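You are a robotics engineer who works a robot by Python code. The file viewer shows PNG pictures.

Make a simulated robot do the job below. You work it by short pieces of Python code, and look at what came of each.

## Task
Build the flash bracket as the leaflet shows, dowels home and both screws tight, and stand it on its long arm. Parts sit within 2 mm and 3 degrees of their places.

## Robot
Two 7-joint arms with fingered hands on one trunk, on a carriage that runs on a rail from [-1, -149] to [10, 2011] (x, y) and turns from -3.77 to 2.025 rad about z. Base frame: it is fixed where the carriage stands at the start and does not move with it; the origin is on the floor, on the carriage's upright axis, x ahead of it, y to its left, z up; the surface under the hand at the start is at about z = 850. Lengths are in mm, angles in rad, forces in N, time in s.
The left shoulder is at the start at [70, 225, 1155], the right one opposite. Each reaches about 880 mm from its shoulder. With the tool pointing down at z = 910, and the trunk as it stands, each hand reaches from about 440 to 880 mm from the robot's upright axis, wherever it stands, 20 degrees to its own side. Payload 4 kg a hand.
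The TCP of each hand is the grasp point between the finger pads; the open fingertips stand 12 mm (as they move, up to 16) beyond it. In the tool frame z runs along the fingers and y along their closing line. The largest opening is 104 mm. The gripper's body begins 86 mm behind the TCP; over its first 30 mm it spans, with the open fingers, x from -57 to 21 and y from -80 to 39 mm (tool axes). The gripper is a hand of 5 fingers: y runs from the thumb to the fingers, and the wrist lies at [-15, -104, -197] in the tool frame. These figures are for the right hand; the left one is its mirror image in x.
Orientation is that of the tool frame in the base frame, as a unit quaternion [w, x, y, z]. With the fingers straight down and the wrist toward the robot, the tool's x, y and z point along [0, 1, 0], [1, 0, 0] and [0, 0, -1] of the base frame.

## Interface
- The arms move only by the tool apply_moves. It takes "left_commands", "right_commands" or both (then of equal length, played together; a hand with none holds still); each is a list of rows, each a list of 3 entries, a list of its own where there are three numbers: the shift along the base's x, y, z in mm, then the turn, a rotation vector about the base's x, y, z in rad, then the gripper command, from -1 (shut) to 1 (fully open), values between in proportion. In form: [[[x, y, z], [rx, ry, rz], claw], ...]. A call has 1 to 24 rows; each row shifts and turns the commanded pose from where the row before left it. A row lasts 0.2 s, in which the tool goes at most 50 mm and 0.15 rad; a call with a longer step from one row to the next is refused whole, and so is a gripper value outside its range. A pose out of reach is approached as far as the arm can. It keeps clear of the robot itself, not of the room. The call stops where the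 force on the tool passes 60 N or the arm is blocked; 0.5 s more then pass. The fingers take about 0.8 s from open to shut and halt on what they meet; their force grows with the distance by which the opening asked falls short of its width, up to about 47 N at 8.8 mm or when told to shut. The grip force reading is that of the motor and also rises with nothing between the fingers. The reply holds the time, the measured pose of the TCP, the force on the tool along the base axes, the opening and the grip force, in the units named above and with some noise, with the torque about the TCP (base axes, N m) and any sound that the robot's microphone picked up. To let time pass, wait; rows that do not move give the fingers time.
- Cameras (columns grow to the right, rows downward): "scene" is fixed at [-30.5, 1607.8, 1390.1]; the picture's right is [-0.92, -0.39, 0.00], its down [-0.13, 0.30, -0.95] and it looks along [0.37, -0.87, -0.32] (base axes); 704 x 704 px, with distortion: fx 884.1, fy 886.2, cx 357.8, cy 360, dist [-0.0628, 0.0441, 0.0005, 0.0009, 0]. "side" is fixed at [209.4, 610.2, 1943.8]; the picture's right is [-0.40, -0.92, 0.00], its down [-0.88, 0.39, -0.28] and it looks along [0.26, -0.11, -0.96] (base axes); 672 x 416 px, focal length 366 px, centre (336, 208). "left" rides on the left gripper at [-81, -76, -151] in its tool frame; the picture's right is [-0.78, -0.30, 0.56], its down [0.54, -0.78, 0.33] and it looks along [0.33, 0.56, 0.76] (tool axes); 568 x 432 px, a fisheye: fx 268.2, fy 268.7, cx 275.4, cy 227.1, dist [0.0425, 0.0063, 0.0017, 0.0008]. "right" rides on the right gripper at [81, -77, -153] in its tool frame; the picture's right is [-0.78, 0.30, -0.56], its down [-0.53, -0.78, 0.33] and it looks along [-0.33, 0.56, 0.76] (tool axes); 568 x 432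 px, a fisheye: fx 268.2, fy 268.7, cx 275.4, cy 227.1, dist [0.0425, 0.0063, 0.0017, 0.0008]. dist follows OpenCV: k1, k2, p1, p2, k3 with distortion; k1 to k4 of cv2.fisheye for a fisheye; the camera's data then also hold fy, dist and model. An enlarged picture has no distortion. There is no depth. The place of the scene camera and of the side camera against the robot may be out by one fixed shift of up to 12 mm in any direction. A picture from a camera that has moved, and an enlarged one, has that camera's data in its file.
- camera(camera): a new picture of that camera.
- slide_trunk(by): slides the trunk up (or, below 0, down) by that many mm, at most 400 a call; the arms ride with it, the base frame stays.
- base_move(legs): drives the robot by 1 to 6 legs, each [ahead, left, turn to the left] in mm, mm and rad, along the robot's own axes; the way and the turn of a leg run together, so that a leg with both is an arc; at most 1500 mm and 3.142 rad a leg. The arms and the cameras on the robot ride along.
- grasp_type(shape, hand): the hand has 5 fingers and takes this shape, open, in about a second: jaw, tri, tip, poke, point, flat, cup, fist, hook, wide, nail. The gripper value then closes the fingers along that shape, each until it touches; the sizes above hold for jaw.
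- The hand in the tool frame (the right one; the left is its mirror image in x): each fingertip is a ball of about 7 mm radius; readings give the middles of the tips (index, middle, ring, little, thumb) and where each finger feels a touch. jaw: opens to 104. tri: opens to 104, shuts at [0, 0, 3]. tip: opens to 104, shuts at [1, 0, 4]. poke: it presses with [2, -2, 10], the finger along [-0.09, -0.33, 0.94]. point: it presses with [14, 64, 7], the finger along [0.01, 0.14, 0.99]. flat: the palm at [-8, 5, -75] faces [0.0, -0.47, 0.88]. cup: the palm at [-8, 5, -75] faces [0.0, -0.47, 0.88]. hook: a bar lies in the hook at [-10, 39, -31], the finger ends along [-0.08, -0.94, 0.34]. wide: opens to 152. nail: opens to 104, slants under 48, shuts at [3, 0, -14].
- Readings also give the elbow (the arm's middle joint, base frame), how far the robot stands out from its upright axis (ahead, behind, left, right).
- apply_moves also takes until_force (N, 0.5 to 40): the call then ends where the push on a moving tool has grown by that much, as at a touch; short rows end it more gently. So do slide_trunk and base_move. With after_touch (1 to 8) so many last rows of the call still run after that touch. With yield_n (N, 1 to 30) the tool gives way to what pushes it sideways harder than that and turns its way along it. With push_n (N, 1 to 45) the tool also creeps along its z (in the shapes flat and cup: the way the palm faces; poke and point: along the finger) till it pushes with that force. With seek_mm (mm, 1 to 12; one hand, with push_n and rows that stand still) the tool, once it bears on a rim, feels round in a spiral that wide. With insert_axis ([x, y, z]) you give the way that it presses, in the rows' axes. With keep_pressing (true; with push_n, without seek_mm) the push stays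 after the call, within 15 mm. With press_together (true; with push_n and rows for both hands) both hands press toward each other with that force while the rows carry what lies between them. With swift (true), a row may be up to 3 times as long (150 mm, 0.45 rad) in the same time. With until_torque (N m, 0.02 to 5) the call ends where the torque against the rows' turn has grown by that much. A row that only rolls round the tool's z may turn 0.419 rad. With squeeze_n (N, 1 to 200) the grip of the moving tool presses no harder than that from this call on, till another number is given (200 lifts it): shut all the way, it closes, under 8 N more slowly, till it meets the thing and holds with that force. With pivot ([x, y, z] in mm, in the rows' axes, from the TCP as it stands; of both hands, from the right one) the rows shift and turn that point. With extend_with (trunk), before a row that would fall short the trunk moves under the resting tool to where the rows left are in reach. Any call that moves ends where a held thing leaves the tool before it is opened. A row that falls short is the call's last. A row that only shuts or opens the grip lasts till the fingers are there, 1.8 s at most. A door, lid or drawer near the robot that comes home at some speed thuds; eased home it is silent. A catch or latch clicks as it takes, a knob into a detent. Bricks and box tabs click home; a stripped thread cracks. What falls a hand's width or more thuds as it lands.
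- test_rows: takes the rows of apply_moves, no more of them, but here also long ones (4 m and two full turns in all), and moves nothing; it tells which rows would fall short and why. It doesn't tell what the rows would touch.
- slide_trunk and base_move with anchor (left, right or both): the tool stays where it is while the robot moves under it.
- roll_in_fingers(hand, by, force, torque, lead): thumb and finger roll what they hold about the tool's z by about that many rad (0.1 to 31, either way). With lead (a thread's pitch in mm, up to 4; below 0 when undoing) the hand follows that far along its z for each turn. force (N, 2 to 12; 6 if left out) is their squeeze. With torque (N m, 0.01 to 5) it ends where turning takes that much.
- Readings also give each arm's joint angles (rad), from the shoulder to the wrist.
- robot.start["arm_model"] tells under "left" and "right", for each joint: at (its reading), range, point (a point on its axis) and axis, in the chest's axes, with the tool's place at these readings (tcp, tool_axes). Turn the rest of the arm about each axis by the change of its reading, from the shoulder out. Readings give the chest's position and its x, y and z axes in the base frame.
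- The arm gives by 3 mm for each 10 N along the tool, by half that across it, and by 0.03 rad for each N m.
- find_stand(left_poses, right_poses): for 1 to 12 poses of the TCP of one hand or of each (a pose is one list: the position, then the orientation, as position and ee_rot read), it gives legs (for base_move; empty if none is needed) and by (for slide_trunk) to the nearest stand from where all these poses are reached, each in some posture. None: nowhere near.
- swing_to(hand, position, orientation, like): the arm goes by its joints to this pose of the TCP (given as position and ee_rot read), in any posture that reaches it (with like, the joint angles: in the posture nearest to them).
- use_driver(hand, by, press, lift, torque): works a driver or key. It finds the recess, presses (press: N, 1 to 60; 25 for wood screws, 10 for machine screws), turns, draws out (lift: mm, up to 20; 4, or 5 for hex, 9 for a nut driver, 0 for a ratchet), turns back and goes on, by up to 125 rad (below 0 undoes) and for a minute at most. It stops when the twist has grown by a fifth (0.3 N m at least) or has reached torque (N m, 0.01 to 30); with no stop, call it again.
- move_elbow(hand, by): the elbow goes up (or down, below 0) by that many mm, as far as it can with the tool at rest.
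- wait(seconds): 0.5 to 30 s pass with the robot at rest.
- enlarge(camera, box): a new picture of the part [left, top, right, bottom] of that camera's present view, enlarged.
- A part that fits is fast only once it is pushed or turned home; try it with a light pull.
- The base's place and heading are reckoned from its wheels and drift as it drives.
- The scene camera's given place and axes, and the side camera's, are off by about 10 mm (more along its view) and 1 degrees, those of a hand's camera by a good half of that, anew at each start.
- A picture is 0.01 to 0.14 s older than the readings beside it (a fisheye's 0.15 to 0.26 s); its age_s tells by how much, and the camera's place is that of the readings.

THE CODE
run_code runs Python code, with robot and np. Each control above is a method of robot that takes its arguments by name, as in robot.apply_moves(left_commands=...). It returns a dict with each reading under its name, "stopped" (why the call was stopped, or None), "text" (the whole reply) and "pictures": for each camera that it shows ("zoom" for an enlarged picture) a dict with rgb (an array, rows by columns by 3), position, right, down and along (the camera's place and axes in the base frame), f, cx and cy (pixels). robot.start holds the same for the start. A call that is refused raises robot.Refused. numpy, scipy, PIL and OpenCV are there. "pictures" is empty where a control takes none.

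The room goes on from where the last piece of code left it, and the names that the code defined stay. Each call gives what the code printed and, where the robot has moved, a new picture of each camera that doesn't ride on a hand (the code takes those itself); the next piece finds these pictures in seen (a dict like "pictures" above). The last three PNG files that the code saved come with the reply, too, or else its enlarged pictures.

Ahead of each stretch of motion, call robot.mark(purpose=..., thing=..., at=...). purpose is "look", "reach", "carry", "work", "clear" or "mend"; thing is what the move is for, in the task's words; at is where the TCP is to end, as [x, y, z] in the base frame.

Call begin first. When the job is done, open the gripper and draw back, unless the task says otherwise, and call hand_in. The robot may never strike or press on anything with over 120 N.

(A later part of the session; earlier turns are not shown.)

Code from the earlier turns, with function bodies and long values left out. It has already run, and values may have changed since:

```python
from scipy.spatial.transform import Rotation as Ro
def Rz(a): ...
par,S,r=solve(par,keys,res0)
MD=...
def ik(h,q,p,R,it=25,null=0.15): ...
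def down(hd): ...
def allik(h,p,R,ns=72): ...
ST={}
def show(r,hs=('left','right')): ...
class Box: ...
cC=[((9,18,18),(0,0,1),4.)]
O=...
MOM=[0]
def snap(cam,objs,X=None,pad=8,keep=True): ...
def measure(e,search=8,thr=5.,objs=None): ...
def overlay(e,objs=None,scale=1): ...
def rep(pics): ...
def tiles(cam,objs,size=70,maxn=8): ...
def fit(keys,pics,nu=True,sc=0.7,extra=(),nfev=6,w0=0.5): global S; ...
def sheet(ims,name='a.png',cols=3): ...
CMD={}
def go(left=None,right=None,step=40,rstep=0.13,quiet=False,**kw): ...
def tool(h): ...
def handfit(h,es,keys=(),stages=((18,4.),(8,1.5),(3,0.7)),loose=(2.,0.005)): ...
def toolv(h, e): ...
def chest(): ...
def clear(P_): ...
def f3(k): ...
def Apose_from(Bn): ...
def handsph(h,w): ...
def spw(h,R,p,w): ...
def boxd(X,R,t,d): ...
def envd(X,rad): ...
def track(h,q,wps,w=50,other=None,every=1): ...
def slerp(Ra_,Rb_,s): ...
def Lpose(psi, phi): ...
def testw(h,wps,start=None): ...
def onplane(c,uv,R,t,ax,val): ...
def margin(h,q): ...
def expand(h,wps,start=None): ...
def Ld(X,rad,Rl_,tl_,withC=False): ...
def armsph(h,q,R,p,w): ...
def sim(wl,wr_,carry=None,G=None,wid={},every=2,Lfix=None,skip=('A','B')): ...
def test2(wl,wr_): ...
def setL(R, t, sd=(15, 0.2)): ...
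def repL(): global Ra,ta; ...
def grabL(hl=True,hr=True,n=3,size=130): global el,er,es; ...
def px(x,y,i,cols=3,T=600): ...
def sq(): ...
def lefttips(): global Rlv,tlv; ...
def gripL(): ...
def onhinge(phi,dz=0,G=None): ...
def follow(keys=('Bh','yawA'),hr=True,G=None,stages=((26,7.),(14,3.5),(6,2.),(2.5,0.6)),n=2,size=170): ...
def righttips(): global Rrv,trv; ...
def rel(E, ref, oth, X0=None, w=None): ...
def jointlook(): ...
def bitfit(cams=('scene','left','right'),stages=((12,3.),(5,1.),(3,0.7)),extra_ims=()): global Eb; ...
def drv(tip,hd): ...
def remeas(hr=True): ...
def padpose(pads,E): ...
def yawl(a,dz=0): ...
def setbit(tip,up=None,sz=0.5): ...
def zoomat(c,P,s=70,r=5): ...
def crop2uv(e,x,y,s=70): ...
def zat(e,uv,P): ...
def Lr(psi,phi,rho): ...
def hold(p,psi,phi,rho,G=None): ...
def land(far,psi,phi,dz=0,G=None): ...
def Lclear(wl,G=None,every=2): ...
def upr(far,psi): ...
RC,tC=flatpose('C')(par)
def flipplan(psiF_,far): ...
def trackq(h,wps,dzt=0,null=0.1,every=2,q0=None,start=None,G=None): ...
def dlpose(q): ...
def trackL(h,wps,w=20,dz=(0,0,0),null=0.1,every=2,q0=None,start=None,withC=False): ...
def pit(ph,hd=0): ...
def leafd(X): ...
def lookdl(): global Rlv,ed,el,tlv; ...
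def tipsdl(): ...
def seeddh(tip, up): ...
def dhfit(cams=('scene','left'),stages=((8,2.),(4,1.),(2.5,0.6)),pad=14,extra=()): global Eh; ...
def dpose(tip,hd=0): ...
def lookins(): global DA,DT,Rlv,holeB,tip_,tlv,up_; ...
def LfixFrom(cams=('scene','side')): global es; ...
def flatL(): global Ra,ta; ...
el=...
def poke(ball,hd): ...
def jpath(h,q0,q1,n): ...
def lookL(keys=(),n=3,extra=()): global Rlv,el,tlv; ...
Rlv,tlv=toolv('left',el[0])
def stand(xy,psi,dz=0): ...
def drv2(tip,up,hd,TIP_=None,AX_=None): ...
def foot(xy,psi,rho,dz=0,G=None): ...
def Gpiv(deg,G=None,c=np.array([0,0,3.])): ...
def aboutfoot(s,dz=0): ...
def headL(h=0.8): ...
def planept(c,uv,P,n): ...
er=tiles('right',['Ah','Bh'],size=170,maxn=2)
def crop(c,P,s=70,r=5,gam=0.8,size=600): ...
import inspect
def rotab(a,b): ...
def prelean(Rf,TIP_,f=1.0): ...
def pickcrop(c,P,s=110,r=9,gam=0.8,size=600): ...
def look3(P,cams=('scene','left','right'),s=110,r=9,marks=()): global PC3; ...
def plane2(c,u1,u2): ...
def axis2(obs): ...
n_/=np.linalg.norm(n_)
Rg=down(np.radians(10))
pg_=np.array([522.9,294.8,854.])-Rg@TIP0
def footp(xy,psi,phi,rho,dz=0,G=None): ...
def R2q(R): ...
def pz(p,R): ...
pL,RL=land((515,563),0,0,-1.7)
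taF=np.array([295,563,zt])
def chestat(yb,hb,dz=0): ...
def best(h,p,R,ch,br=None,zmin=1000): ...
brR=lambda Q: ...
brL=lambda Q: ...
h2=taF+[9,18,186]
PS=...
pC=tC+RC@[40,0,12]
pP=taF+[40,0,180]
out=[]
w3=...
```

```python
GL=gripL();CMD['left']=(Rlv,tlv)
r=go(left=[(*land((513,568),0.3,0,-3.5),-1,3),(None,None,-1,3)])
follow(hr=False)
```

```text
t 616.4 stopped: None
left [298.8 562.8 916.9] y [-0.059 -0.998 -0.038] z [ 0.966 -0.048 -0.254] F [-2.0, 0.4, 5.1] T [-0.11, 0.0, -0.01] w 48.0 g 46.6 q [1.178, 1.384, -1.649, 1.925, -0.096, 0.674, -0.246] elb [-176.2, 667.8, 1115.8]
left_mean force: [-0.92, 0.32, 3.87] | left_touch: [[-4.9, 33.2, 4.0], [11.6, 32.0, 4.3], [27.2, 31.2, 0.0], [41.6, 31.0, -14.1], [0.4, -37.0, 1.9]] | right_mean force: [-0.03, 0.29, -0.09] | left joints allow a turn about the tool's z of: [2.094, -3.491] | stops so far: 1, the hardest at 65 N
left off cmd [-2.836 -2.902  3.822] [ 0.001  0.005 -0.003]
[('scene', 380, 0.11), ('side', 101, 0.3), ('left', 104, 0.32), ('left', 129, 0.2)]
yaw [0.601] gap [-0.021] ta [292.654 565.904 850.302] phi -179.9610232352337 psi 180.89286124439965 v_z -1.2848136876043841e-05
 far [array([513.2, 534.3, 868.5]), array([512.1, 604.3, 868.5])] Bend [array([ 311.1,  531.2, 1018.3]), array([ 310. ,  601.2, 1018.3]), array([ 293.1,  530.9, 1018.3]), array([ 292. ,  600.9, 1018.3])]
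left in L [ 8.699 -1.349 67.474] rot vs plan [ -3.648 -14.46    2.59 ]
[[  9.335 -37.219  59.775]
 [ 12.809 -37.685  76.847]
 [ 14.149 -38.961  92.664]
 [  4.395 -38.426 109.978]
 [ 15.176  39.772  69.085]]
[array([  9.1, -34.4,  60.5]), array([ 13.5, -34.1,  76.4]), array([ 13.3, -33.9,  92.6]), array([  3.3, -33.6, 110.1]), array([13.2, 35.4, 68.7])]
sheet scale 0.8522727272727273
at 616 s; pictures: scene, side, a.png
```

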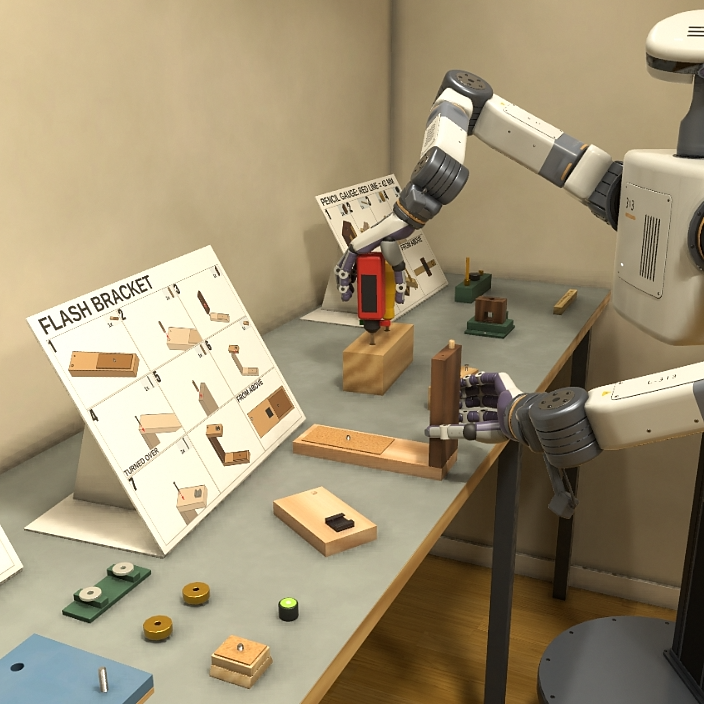

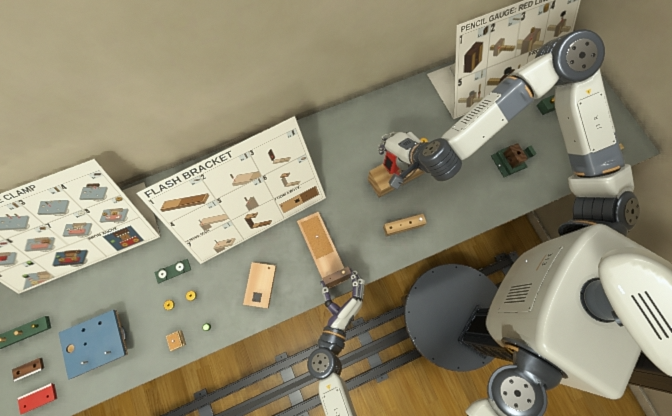

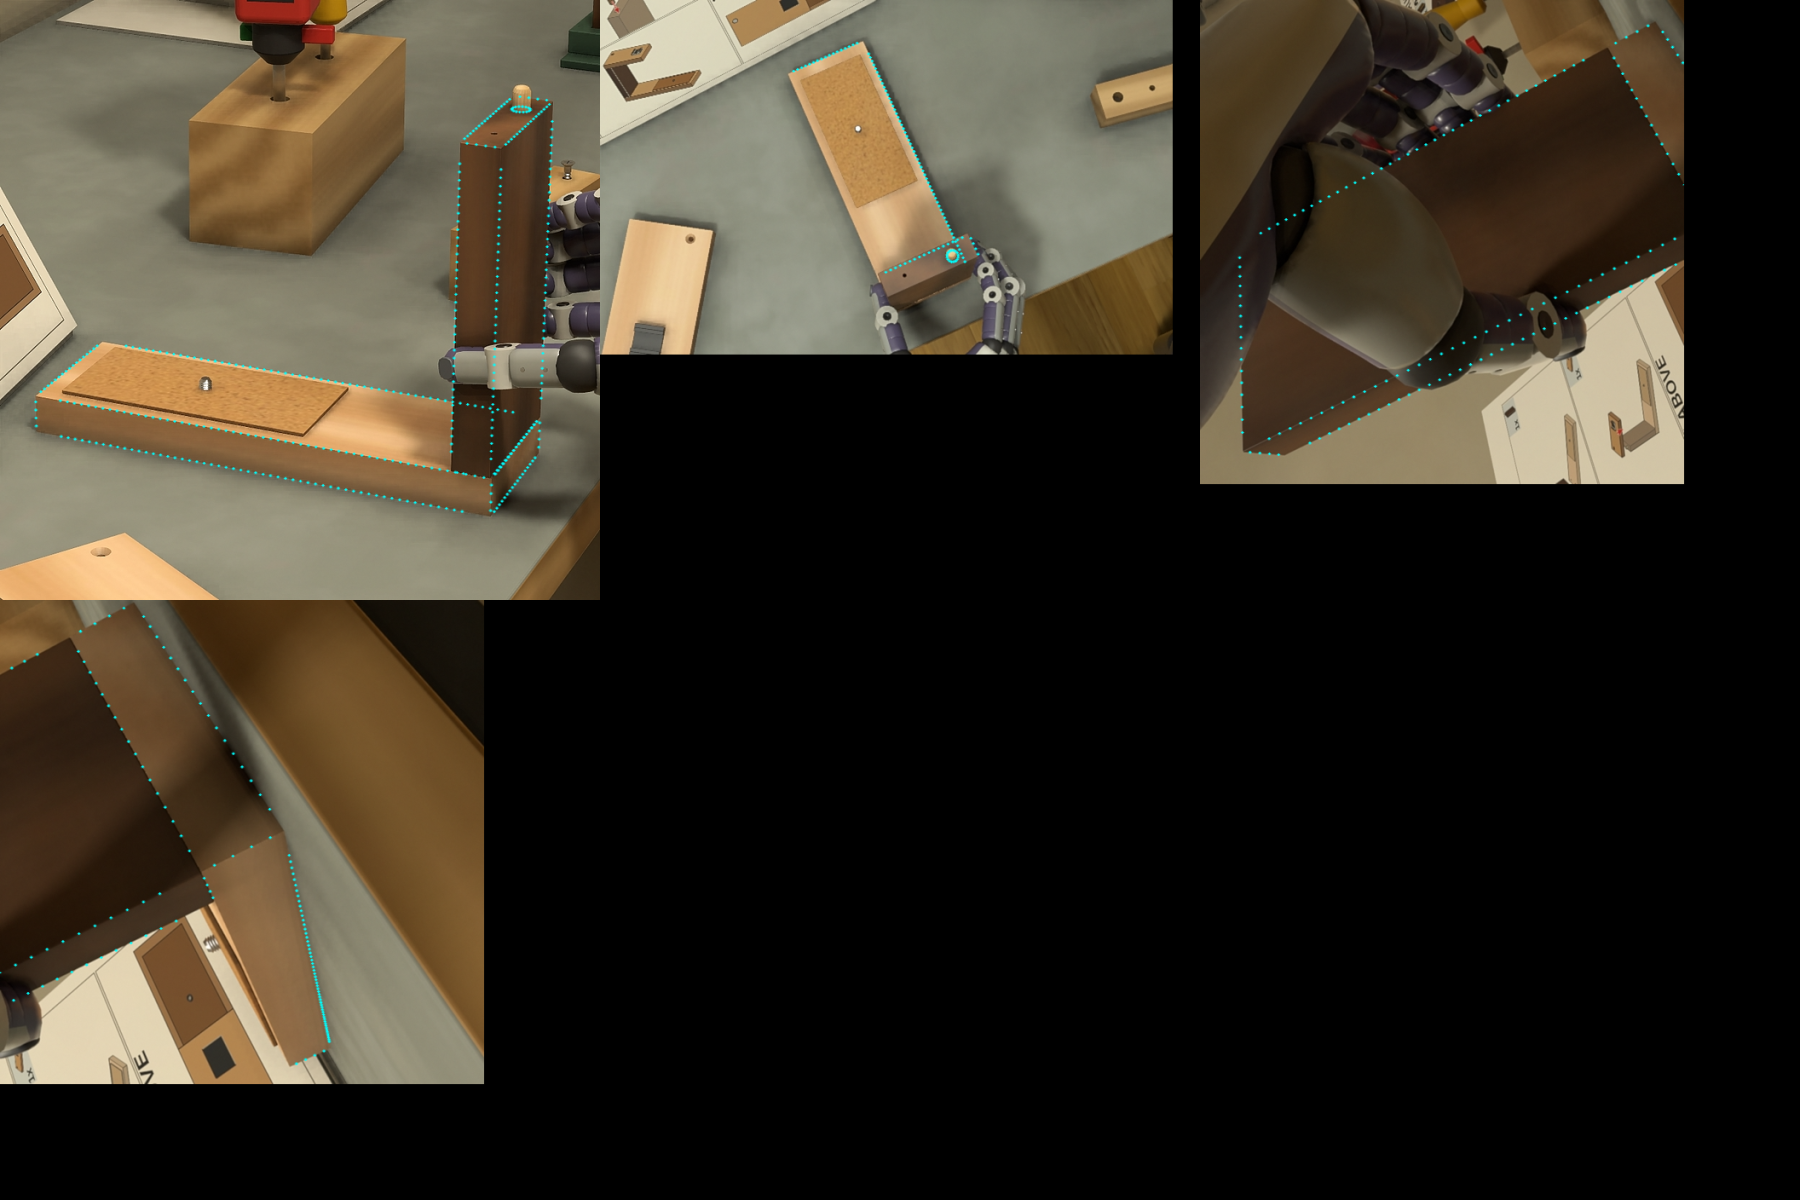

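```python
import copy
GL=gripL();CMD['left']=(Rlv,tlv);Rb_,tb_=sq()
ST0=copy.deepcopy(ST);CMD0=dict(CMD)
yb,hb,dz=270,0.95,90
Rc0,o0=chest();Rn,on=chestat(yb,hb,dz)
ql=np.array(ST['left_joint angles'])
for f in np.linspace(0,1,8)[1:]:
    ch=chestat(116,0.563,dz*f);ql,e=ik('left',ql,ch[0].T@(tlv-ch[1]),ch[0].T@Rlv,it=6,null=0)
for f in np.linspace(0,1,8)[1:]:
    ch=chestat(116+(yb-116)*f,0.563,dz);ql,e=ik('left',ql,ch[0].T@(tlv-ch[1]),ch[0].T@Rlv,it=6,null=0)
print(ql,e)
for f in np.linspace(0,1,8)[1:]:
    ch=chestat(yb,0.563+(hb-0.563)*f,dz);ql,e=ik('left',ql,ch[0].T@(tlv-ch[1]),ch[0].T@Rlv,it=6,null=0)
print(ql,e)
Rr,tr=tool('right');Rr2=Rn@Rc0.T@Rr;tr2=Rn@Rc0.T@(tr-o0)+on;print(tr2)
ST['chest axes']=Rn.T.tolist();ST['chest position']=on.tolist();ST['left_joint angles']=ql.tolist();CMD['right']=(Rr2,tr2)
try:
    RCp=down(np.radians(58.2));pC=tC+RC@[40,0,12];RP=down(np.radians(-89.7));pP=tb_+Rb_@[40,0,180]
    wr=[(pC+[0,0,70],RCp,0.85,7),(pC,RCp,0.85,3),(pC+[0,0,60],RCp,0.35,3),(np.array([390,690,1040.]),down(np.radians(5)),0.35,8),(np.array([350,610,1075.]),down(np.radians(-50)),0.35,8),(pP+[0,0,25],RP,0.35,6),(pP,RP,0.35,2)]
    Q=sim(None,wr,wid={'left':70},every=3)
finally:
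    ST.clear();ST.update(ST0);CMD.update(CMD0)
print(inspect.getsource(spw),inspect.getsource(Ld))
```

```text
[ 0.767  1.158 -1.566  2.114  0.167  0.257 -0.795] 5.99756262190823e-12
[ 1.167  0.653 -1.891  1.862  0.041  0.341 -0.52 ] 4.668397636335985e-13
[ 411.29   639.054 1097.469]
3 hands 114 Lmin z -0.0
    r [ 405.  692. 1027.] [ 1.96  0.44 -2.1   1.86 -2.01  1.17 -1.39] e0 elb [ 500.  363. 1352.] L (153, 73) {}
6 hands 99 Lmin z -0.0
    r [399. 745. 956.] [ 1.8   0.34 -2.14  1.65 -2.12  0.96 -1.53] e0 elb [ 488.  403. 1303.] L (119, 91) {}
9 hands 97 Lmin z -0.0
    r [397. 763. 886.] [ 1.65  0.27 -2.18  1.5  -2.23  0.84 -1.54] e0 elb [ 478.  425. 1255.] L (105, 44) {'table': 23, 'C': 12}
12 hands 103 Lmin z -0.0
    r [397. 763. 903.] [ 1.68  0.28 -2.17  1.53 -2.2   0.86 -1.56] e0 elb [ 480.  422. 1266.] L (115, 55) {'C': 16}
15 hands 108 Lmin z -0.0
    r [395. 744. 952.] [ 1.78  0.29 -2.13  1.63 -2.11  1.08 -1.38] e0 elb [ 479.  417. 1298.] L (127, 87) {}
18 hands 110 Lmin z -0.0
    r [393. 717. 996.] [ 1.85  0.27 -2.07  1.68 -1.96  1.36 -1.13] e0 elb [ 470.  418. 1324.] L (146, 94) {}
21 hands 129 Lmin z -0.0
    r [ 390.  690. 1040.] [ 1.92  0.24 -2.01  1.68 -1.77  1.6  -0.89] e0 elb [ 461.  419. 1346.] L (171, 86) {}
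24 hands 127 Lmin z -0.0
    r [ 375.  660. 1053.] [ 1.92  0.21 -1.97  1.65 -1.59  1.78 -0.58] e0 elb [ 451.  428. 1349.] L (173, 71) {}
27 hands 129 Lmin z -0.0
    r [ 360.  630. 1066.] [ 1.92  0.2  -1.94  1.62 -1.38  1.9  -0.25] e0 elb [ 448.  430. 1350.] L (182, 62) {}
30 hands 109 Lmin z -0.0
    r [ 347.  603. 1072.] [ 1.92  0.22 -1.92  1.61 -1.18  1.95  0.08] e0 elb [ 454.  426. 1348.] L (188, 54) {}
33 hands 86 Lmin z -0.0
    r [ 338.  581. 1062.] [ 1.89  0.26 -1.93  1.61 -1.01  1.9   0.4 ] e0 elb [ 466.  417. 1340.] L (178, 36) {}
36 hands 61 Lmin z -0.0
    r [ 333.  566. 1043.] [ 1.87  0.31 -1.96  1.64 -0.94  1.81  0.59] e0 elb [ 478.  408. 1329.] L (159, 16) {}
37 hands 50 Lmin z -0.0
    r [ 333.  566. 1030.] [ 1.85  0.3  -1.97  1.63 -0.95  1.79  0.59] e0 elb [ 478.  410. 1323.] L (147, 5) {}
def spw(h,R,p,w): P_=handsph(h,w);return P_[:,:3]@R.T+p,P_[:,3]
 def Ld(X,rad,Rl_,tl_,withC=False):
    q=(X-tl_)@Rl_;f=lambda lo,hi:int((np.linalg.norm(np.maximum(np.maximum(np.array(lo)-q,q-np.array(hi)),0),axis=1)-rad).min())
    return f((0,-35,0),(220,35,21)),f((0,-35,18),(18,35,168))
at 616 s; pictures: none, as the robot has not moved
```

```python
for dz in(60,105):
  for nl in(0,0.1):
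    ql=np.array(ST['left_joint angles']);o_=[]
    for a,b,c in [(116,0.563,dz*f) for f in np.linspace(0,1,6)[1:]]+[(116+154*f,0.563,dz) for f in np.linspace(0,1,6)[1:]]+[(270,0.563+0.387*f,dz) for f in np.linspace(0,1,6)[1:]]:
        ch=chestat(a,b,c);ql,e=ik('left',ql,ch[0].T@(tlv-ch[1]),ch[0].T@Rlv,it=6,null=nl);o_.append(ql)
    print(dz,nl);print(np.round(np.array(o_)[[4,9,12,14]],2))
cs,cd,cr_=[p[1] for p in PC3];print(planept(cs,(290,0),np.r_[522.9-7,294.8+18,1000],n_))
```

```text
60 0
[[ 1.05  1.3  -1.66  1.81 -0.    0.7  -0.44]
 [ 0.85  1.2  -1.58  2.19  0.12  0.22 -0.69]
 [ 1.14  0.89 -1.82  2.04  0.02  0.26 -0.5 ]
 [ 1.23  0.68 -1.89  1.93  0.01  0.31 -0.43]]
60 0.1
[[ 0.99  1.3  -1.59  1.81 -0.03  0.7  -0.42]
 [ 0.78  1.2  -1.51  2.19  0.    0.22 -0.58]
 [ 1.09  0.89 -1.75  2.04 -0.14  0.26 -0.36]
 [ 1.17  0.69 -1.81  1.93 -0.18  0.31 -0.27]]
105 0
[[ 0.96  1.22 -1.66  1.71  0.06  0.73 -0.57]
 [ 0.74  1.14 -1.56  2.07  0.19  0.28 -0.84]
 [ 1.03  0.84 -1.81  1.94  0.07  0.31 -0.64]
 [ 1.14  0.64 -1.89  1.83  0.05  0.36 -0.56]]
105 0.1
[[ 0.9   1.23 -1.59  1.71  0.02  0.73 -0.54]
 [ 0.67  1.13 -1.49  2.07  0.07  0.27 -0.73]
 [ 0.98  0.85 -1.73  1.94 -0.09  0.31 -0.5 ]
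 [ 1.07  0.66 -1.81  1.83 -0.14  0.36 -0.39]]
[ 517.793  313.605 1074.714]
at 616 s; pictures: none, as the robot has not moved
```

```python
robot.mark(purpose='reach',thing='short arm',at=[float(x) for x in pC])
r=robot.slide_trunk(by=105,anchor='left');MOM[0]+=1;show(r);print(ST['chest position'])
```

```text
t 618.5 stopped: None
left [298.8 562.7 916.7] y [-0.059 -0.998 -0.038] z [ 0.967 -0.048 -0.251] F [-0.8, 0.4, 4.1] T [-0.11, -0.02, 0.0] w 48.0 g 47.1 q [0.977, 1.232, -1.684, 1.719, 0.068, 0.721, -0.579] elb [-135.7, 667.9, 1179.4]
right [ 520.2  303.  1111.6] y [ 0.985  0.173 -0.003] z [-0.002 -0.006 -1.   ] F [0.7, 0.1, -0.3] T [0.01, 0.02, 0.01] w 76.9 g 0.0 q [2.142, 0.531, -2.059, 1.998, -1.834, 1.36, -1.292] elb [482.9, -28.1, 1408.5]
left_touch: [[-5.0, 33.5, 3.7], [11.7, 32.3, 4.2], [27.8, 30.6, 0.3], [42.8, 31.0, -14.1], [0.9, -36.6, 1.9]] | stops so far: 1, the hardest at 65 N
[1.2, 118.7, 1252.3]
at 618 s; pictures: scene, side
```

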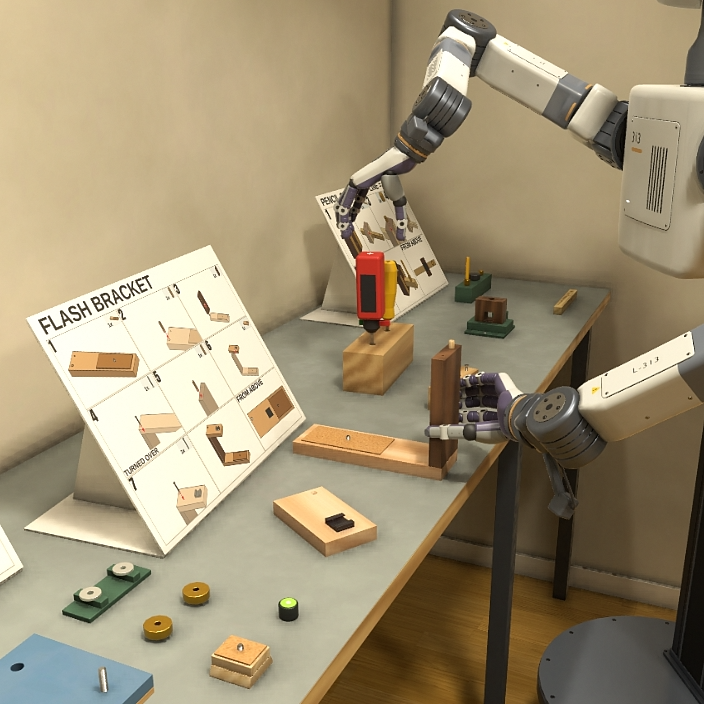

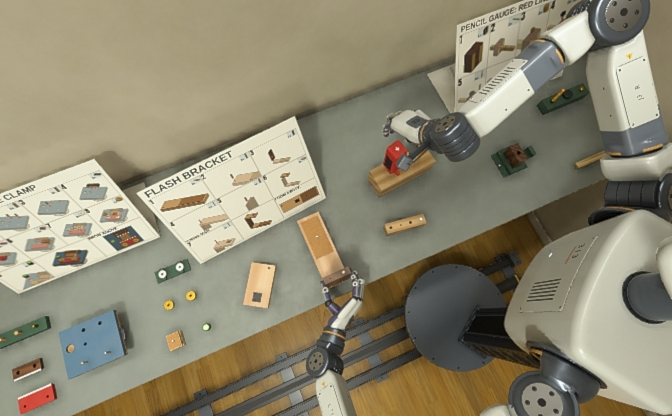

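```python
hb0=ST['robot x, y, heading'][2];d_=154*np.array([0.0051,1]);leg=[float(d_@[np.cos(hb0),np.sin(hb0)]),float(d_@[-np.sin(hb0),np.cos(hb0)]),0.]
r=robot.base_move(legs=[leg,[0,0,0.387]],anchor='left');MOM[0]+=1;show(r);print(ST['robot x, y, heading'],ST['chest position'])
```

```text
t 625.4 stopped: None
left [297.8 565.  918.1] y [-0.05  -0.998 -0.039] z [ 0.968 -0.039 -0.246] F [0.2, -0.4, 4.3] T [-0.08, 0.04, -0.04] w 48.0 g 46.8 q [1.141, 0.642, -1.909, 1.838, 0.113, 0.344, -0.625] elb [-151.3, 779.2, 1130.7]
right [ 410.9  640.9 1113.8] y [ 0.843  0.538 -0.002] z [ 0.002 -0.005 -1.   ] F [-0.2, 0.2, 0.2] T [0.02, -0.02, -0.03] w 76.9 g 0.1 q [2.14, 0.529, -2.061, 1.998, -1.84, 1.358, -1.288] elb [503.9, 324.1, 1411.5]
left_touch: [[-4.5, 33.2, 4.1], [11.7, 32.9, 4.1], [27.5, 30.5, 0.1], [42.3, 31.8, -13.8], [1.3, -37.1, 2.0]] | stops so far: 1, the hardest at 65 N
[-0.3, 273.3, 0.949] [0.9, 274.6, 1255.1]
at 625 s; pictures: scene, side
```

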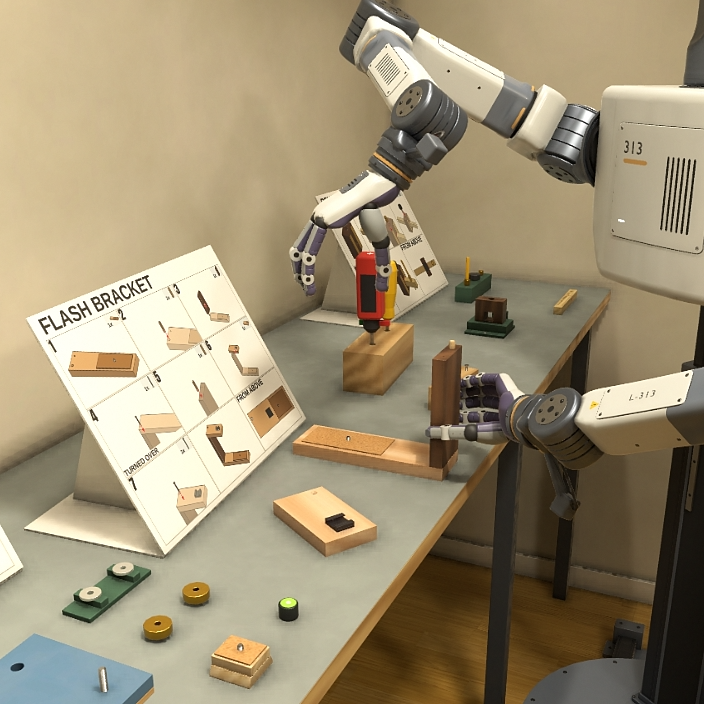

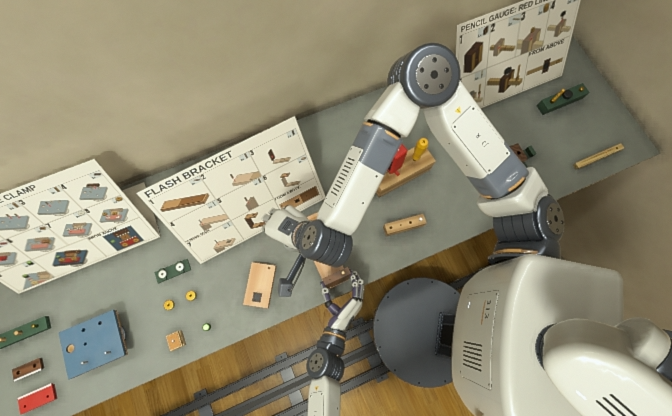

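```python
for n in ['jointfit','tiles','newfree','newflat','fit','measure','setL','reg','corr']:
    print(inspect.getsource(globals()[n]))
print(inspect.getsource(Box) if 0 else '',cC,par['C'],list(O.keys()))
follow(hr=True)
print(par[el[0]['nu']],par[er[0]['nu']]);print(tool('left')[1],tlv,tool('right')[1],toolv('right',er[0])[1])
```

```text
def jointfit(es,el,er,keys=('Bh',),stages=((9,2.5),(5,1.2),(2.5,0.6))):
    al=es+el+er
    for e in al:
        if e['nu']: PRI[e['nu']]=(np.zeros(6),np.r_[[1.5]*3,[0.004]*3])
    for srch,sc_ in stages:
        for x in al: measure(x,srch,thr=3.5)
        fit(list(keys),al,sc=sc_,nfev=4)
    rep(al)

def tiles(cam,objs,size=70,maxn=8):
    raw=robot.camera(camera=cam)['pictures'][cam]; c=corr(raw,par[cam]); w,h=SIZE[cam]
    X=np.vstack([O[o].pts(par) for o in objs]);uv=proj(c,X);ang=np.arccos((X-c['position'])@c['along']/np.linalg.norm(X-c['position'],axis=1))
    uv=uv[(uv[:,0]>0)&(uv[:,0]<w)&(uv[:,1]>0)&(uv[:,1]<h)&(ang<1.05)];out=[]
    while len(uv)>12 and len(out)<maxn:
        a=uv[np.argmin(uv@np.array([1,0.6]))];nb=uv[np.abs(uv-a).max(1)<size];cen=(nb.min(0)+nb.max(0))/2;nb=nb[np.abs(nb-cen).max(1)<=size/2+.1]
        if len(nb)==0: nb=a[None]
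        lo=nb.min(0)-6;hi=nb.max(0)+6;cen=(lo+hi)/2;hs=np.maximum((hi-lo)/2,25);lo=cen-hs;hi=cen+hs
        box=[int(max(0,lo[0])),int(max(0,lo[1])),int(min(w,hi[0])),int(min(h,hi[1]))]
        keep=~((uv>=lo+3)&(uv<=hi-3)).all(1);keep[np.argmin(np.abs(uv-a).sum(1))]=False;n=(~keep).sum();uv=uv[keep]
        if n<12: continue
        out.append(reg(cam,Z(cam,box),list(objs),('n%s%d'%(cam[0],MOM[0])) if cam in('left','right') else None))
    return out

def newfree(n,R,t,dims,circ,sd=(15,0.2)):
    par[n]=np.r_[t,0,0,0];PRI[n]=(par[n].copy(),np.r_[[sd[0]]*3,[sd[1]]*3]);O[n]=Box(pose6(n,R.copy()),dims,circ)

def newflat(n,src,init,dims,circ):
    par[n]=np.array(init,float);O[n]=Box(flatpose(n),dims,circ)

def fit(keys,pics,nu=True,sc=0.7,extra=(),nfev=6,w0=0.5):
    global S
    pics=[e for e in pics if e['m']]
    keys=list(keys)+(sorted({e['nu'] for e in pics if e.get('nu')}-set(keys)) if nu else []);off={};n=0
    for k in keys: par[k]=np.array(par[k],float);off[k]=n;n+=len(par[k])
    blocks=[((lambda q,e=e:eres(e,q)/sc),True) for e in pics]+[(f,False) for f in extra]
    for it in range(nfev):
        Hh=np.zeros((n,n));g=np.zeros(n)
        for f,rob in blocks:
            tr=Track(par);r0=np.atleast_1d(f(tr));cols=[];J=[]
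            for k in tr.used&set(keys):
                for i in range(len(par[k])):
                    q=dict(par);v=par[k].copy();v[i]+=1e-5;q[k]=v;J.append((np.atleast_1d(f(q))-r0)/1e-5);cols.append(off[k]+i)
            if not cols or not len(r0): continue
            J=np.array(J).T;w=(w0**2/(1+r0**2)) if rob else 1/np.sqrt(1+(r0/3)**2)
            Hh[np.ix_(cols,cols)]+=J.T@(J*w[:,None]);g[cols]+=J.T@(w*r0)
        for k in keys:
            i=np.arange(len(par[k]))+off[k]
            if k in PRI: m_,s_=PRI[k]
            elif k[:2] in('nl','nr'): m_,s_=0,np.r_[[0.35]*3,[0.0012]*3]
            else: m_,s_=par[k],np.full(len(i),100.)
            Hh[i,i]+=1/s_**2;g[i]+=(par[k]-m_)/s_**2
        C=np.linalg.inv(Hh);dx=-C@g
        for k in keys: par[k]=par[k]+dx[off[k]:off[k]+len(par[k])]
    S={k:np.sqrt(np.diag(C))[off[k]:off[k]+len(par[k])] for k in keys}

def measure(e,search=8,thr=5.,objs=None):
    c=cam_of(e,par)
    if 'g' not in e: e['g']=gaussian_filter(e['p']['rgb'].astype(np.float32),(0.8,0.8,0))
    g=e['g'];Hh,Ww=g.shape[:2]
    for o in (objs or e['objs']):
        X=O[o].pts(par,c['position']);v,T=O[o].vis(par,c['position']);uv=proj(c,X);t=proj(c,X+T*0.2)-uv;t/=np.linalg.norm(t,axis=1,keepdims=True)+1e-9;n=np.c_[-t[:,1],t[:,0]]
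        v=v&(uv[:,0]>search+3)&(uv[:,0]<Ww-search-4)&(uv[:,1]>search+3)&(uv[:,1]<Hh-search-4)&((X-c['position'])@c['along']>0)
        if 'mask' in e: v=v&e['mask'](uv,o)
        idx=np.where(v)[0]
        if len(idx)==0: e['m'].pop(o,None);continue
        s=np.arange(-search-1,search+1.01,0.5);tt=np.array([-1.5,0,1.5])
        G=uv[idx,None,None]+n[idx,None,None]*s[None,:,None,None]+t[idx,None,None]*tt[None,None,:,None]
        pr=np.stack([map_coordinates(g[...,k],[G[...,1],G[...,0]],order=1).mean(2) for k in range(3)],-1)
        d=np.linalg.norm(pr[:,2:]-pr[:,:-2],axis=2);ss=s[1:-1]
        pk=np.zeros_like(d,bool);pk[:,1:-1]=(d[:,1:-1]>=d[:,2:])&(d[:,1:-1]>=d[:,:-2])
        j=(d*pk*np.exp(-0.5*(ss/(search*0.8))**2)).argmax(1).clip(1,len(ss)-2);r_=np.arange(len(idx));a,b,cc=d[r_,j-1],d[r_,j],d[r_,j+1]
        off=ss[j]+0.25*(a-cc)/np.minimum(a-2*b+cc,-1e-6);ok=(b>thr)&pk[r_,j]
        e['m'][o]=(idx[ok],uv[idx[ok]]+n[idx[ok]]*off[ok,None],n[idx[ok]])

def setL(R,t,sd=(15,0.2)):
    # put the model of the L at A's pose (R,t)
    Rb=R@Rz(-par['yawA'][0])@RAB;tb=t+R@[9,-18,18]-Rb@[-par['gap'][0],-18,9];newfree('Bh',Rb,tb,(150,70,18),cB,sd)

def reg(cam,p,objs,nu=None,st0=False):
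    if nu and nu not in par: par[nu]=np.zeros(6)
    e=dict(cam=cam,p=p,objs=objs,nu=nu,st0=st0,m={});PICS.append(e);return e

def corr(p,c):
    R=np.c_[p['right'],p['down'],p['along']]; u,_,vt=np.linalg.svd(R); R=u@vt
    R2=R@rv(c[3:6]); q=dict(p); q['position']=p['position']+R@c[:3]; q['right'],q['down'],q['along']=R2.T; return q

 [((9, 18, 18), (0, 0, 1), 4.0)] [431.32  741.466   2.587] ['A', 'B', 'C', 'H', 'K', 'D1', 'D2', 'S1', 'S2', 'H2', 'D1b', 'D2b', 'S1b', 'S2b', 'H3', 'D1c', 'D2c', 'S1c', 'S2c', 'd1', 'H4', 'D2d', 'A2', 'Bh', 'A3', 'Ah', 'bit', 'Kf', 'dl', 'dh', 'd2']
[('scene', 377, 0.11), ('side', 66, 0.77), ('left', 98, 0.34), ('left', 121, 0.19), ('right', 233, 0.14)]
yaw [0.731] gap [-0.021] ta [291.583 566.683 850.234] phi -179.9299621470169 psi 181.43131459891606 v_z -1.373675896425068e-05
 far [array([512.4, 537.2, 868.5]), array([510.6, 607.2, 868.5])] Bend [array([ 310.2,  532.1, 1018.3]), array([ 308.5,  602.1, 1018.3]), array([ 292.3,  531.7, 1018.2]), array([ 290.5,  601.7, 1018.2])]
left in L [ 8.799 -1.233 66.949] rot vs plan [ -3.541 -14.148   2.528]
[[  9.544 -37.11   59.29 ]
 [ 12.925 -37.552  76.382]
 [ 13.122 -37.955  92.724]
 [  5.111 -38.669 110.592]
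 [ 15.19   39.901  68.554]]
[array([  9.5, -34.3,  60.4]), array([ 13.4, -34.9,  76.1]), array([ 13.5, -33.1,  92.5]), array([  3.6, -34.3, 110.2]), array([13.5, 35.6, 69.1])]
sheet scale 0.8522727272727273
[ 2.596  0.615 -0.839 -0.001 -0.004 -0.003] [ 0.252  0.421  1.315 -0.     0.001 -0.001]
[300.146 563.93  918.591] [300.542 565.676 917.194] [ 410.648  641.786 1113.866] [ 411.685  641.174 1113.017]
at 625 s; pictures: a.png
```

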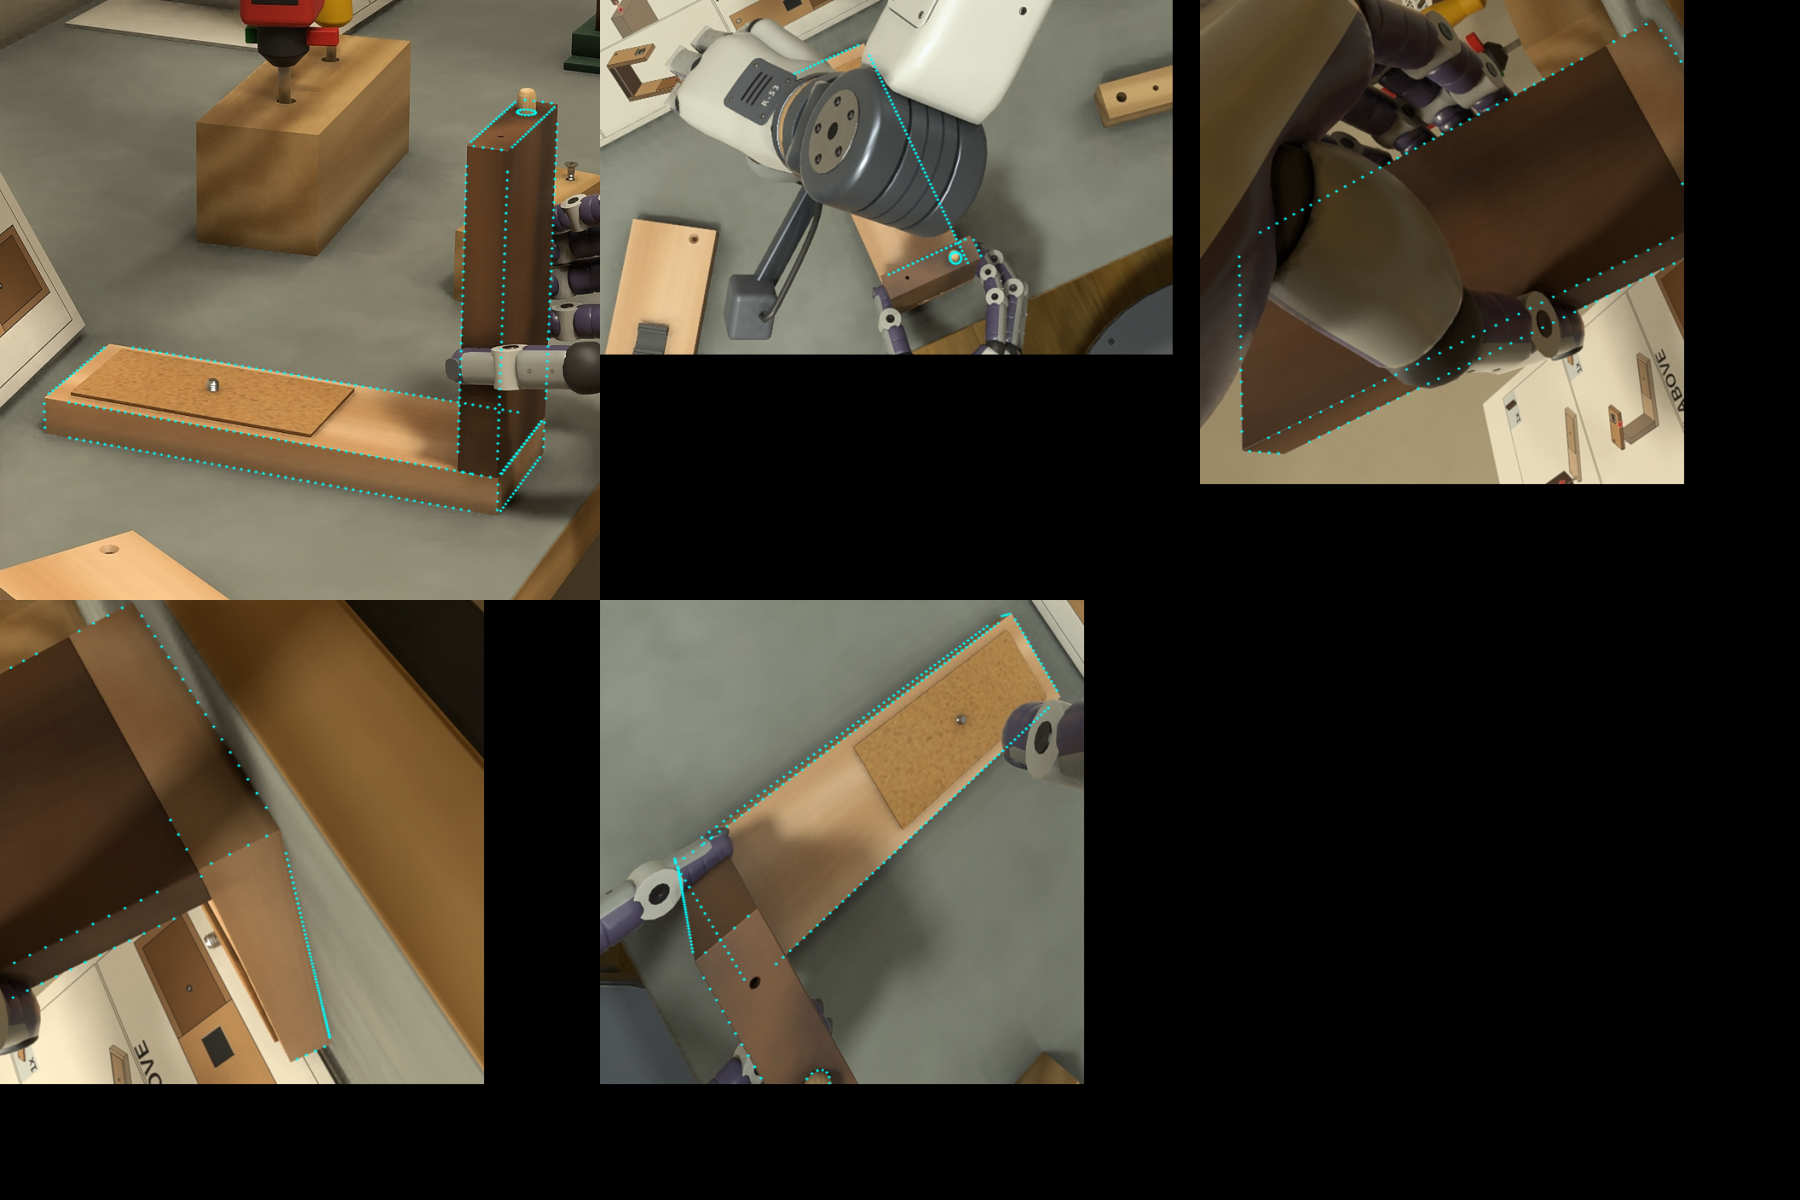

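```python
GL=gripL();CMD['left']=(Rlv,tlv);Rb_,tb_=sq()
Rrv,trv=toolv('right',er[0]);CMD['right']=(Rrv,trv)
ec=[snap('scene',['C'],pad=12),snap('side',['C'],pad=12)]+tiles('right',['C'],size=150,maxn=2)
for s_,sc_ in((6,2.),(2.5,0.6)):
    for e in ec: measure(e,s_)
    fit(['C'],ec,nu=False,sc=sc_,nfev=3)
rep(ec);print(par['C']);RC,tC=O['C'].pose(par);sheet([overlay(e) for e in ec],'a.png',3)
hC=np.degrees(par['C'][2])-90;RCp=down(np.radians(hC));pC=tC+RC@[36,0,13]
wr=[(pC+[2,-14,95],down(np.radians(hC-3)),0.85,5),(pC+[0,0,35],RCp,0.85,3),(None,None,0.85,2)]
test2(None,wr);print(testw('right',wr+[(pC,RCp,0.85,2)])[:300]);Q=sim(None,wr,wid={'left':70},every=2)
```

```text
[('scene', 169, 0.21), ('side', 127, 0.18), ('right', 147, 1.75)]
[431.275 741.436   2.587]
sheet scale 0.8522727272727273
10 rows: every row is in reach
every row is in reach
right fingertips at the last pose, as now bent (base frame): [[418.0, 802.0, 859.0], [433.0, 794.0, 859.0], [447.0, 785.0, 863.0], [461.0, 778.0, 877.0], [376.0, 723.0, 860.0]]
2 hands 134 Lmin z -0.0
    r [ 408.  683. 1051.] [ 2.    0.46 -2.11  1.9  -1.99  1.2  -1.36] e0 elb [ 503.  358. 1375.] L (174, 76) {}
4 hands 103 Lmin z -0.0
    r [404. 725. 989.] [ 1.85  0.39 -2.15  1.74 -2.11  1.02 -1.46] e0 elb [ 497.  391. 1334.] L (131, 90) {}
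6 hands 101 Lmin z -0.0
    r [402. 751. 939.] [ 1.74  0.32 -2.17  1.61 -2.18  0.9  -1.52] e0 elb [ 488.  414. 1299.] L (111, 79) {}
8 hands 103 Lmin z -0.0
    r [401. 760. 899.] [ 1.66  0.29 -2.19  1.52 -2.25  0.84 -1.52] e0 elb [ 481.  425. 1272.] L (103, 53) {'table': 36, 'C': 18}
10 hands 103 Lmin z -0.0
    r [401. 760. 899.] [ 1.66  0.29 -2.19  1.52 -2.25  0.84 -1.52] e0 elb [ 481.  425. 1272.] L (103, 53) {'table': 36, 'C': 18}
at 625 s; pictures: scene, side, a.png
```

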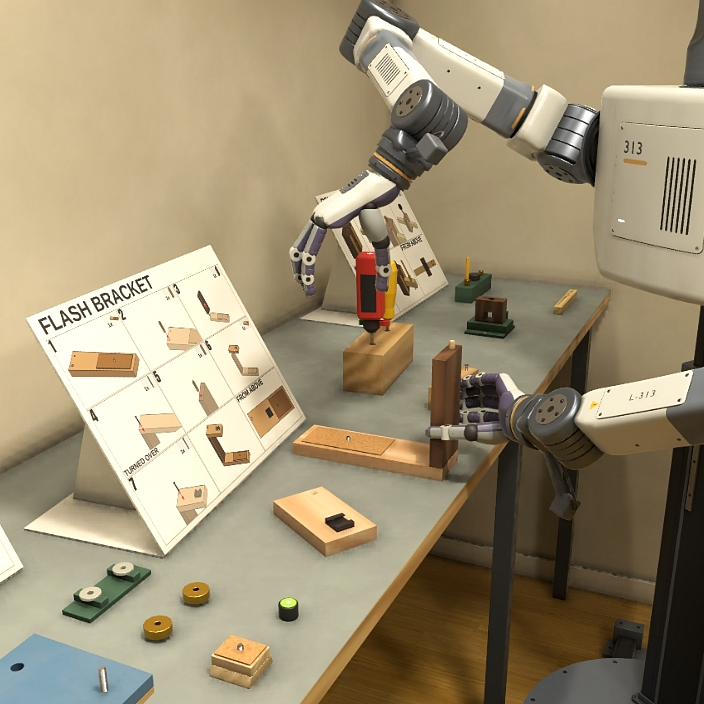

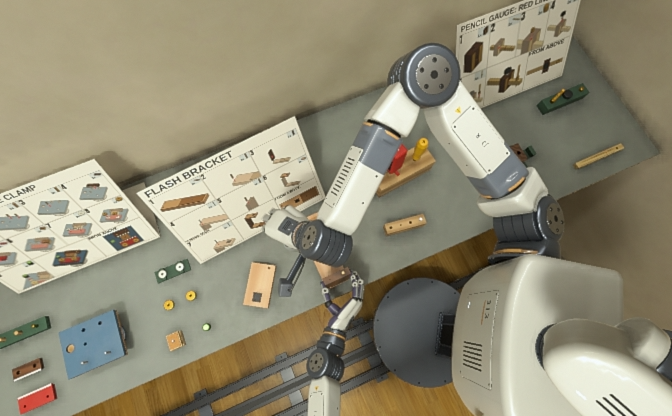

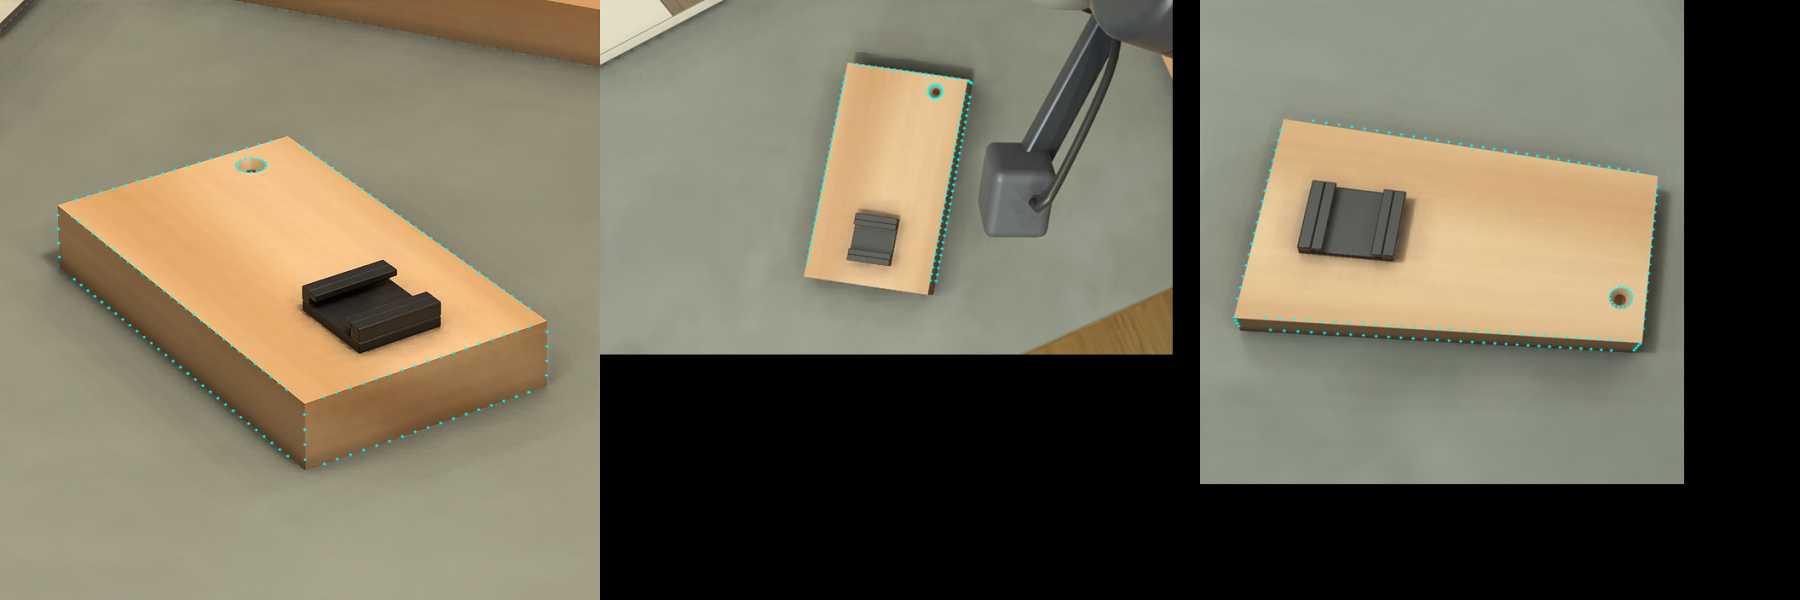

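```python
wr=[(pC+[2,-14,95],down(np.radians(hC-3)),0.85,5),(pC+[0,0,30],RCp,0.85,3),(pC+[0,0,2],RCp,0.8,3),(None,None,0.8,2)]
r=go(right=wr)
ec=[snap('scene',['C'],pad=30),snap('side',['C'],pad=22)]+tiles('right',['C'],size=260,maxn=1)
Rrv,trv=handfit('right',ec);print('tool in C',RC.T@(trv-tC),np.degrees(Ro.from_matrix(Rrv@RCp.T).as_rotvec()));print((np.array(ST['right_fingertips'])@Rrv.T+trv-tC)@RC)
sheet([overlay(e) for e in ec],'a.png',3)
```

```text
t 628.1 stopped: None
right [399.4 762.2 867.1] y [ 0.529  0.849 -0.004] z [-0.003 -0.003 -1.   ] F [-0.3, 0.1, 0.7] T [0.0, -0.01, -0.02] w 94.0 g 0.0 q [1.585, 0.264, -2.196, 1.461, -2.297, 0.819, -1.499] elb [477.3, 427.6, 1246.0]
left_mean force: [0.19, 0.59, 2.8] | left_touch: [[-6.2, 33.2, 5.0], [12.1, 32.3, 3.7], [27.3, 31.4, -0.3], [42.0, 31.1, -13.6], [0.4, -37.0, 2.4]] | right_mean force: [0.1, 0.64, 0.09] | right joints allow a turn about the tool's z of: [1.745, -0.524] | stops so far: 1, the hardest at 65 N
right off cmd [-3.11   0.665  0.995] [-0.002  0.004 -0.004]
[('scene', 156, 0.09), ('side', 81, 0.43), ('right', 101, 0.05)]
nr152 [ 1.041 -0.539  1.413  0.     0.002  0.   ]
tool in C [37.826 -0.561 15.823] [-0.07   0.14  -0.252]
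[[ 43.897 -53.879  11.908]
 [ 26.992 -54.805  12.082]
 [ 10.386 -54.941  15.858]
 [ -5.534 -53.712  33.538]
 [ 38.174  54.645  12.752]]
sheet scale 0.8522727272727273
at 628 s; pictures: scene, side, a.png
```

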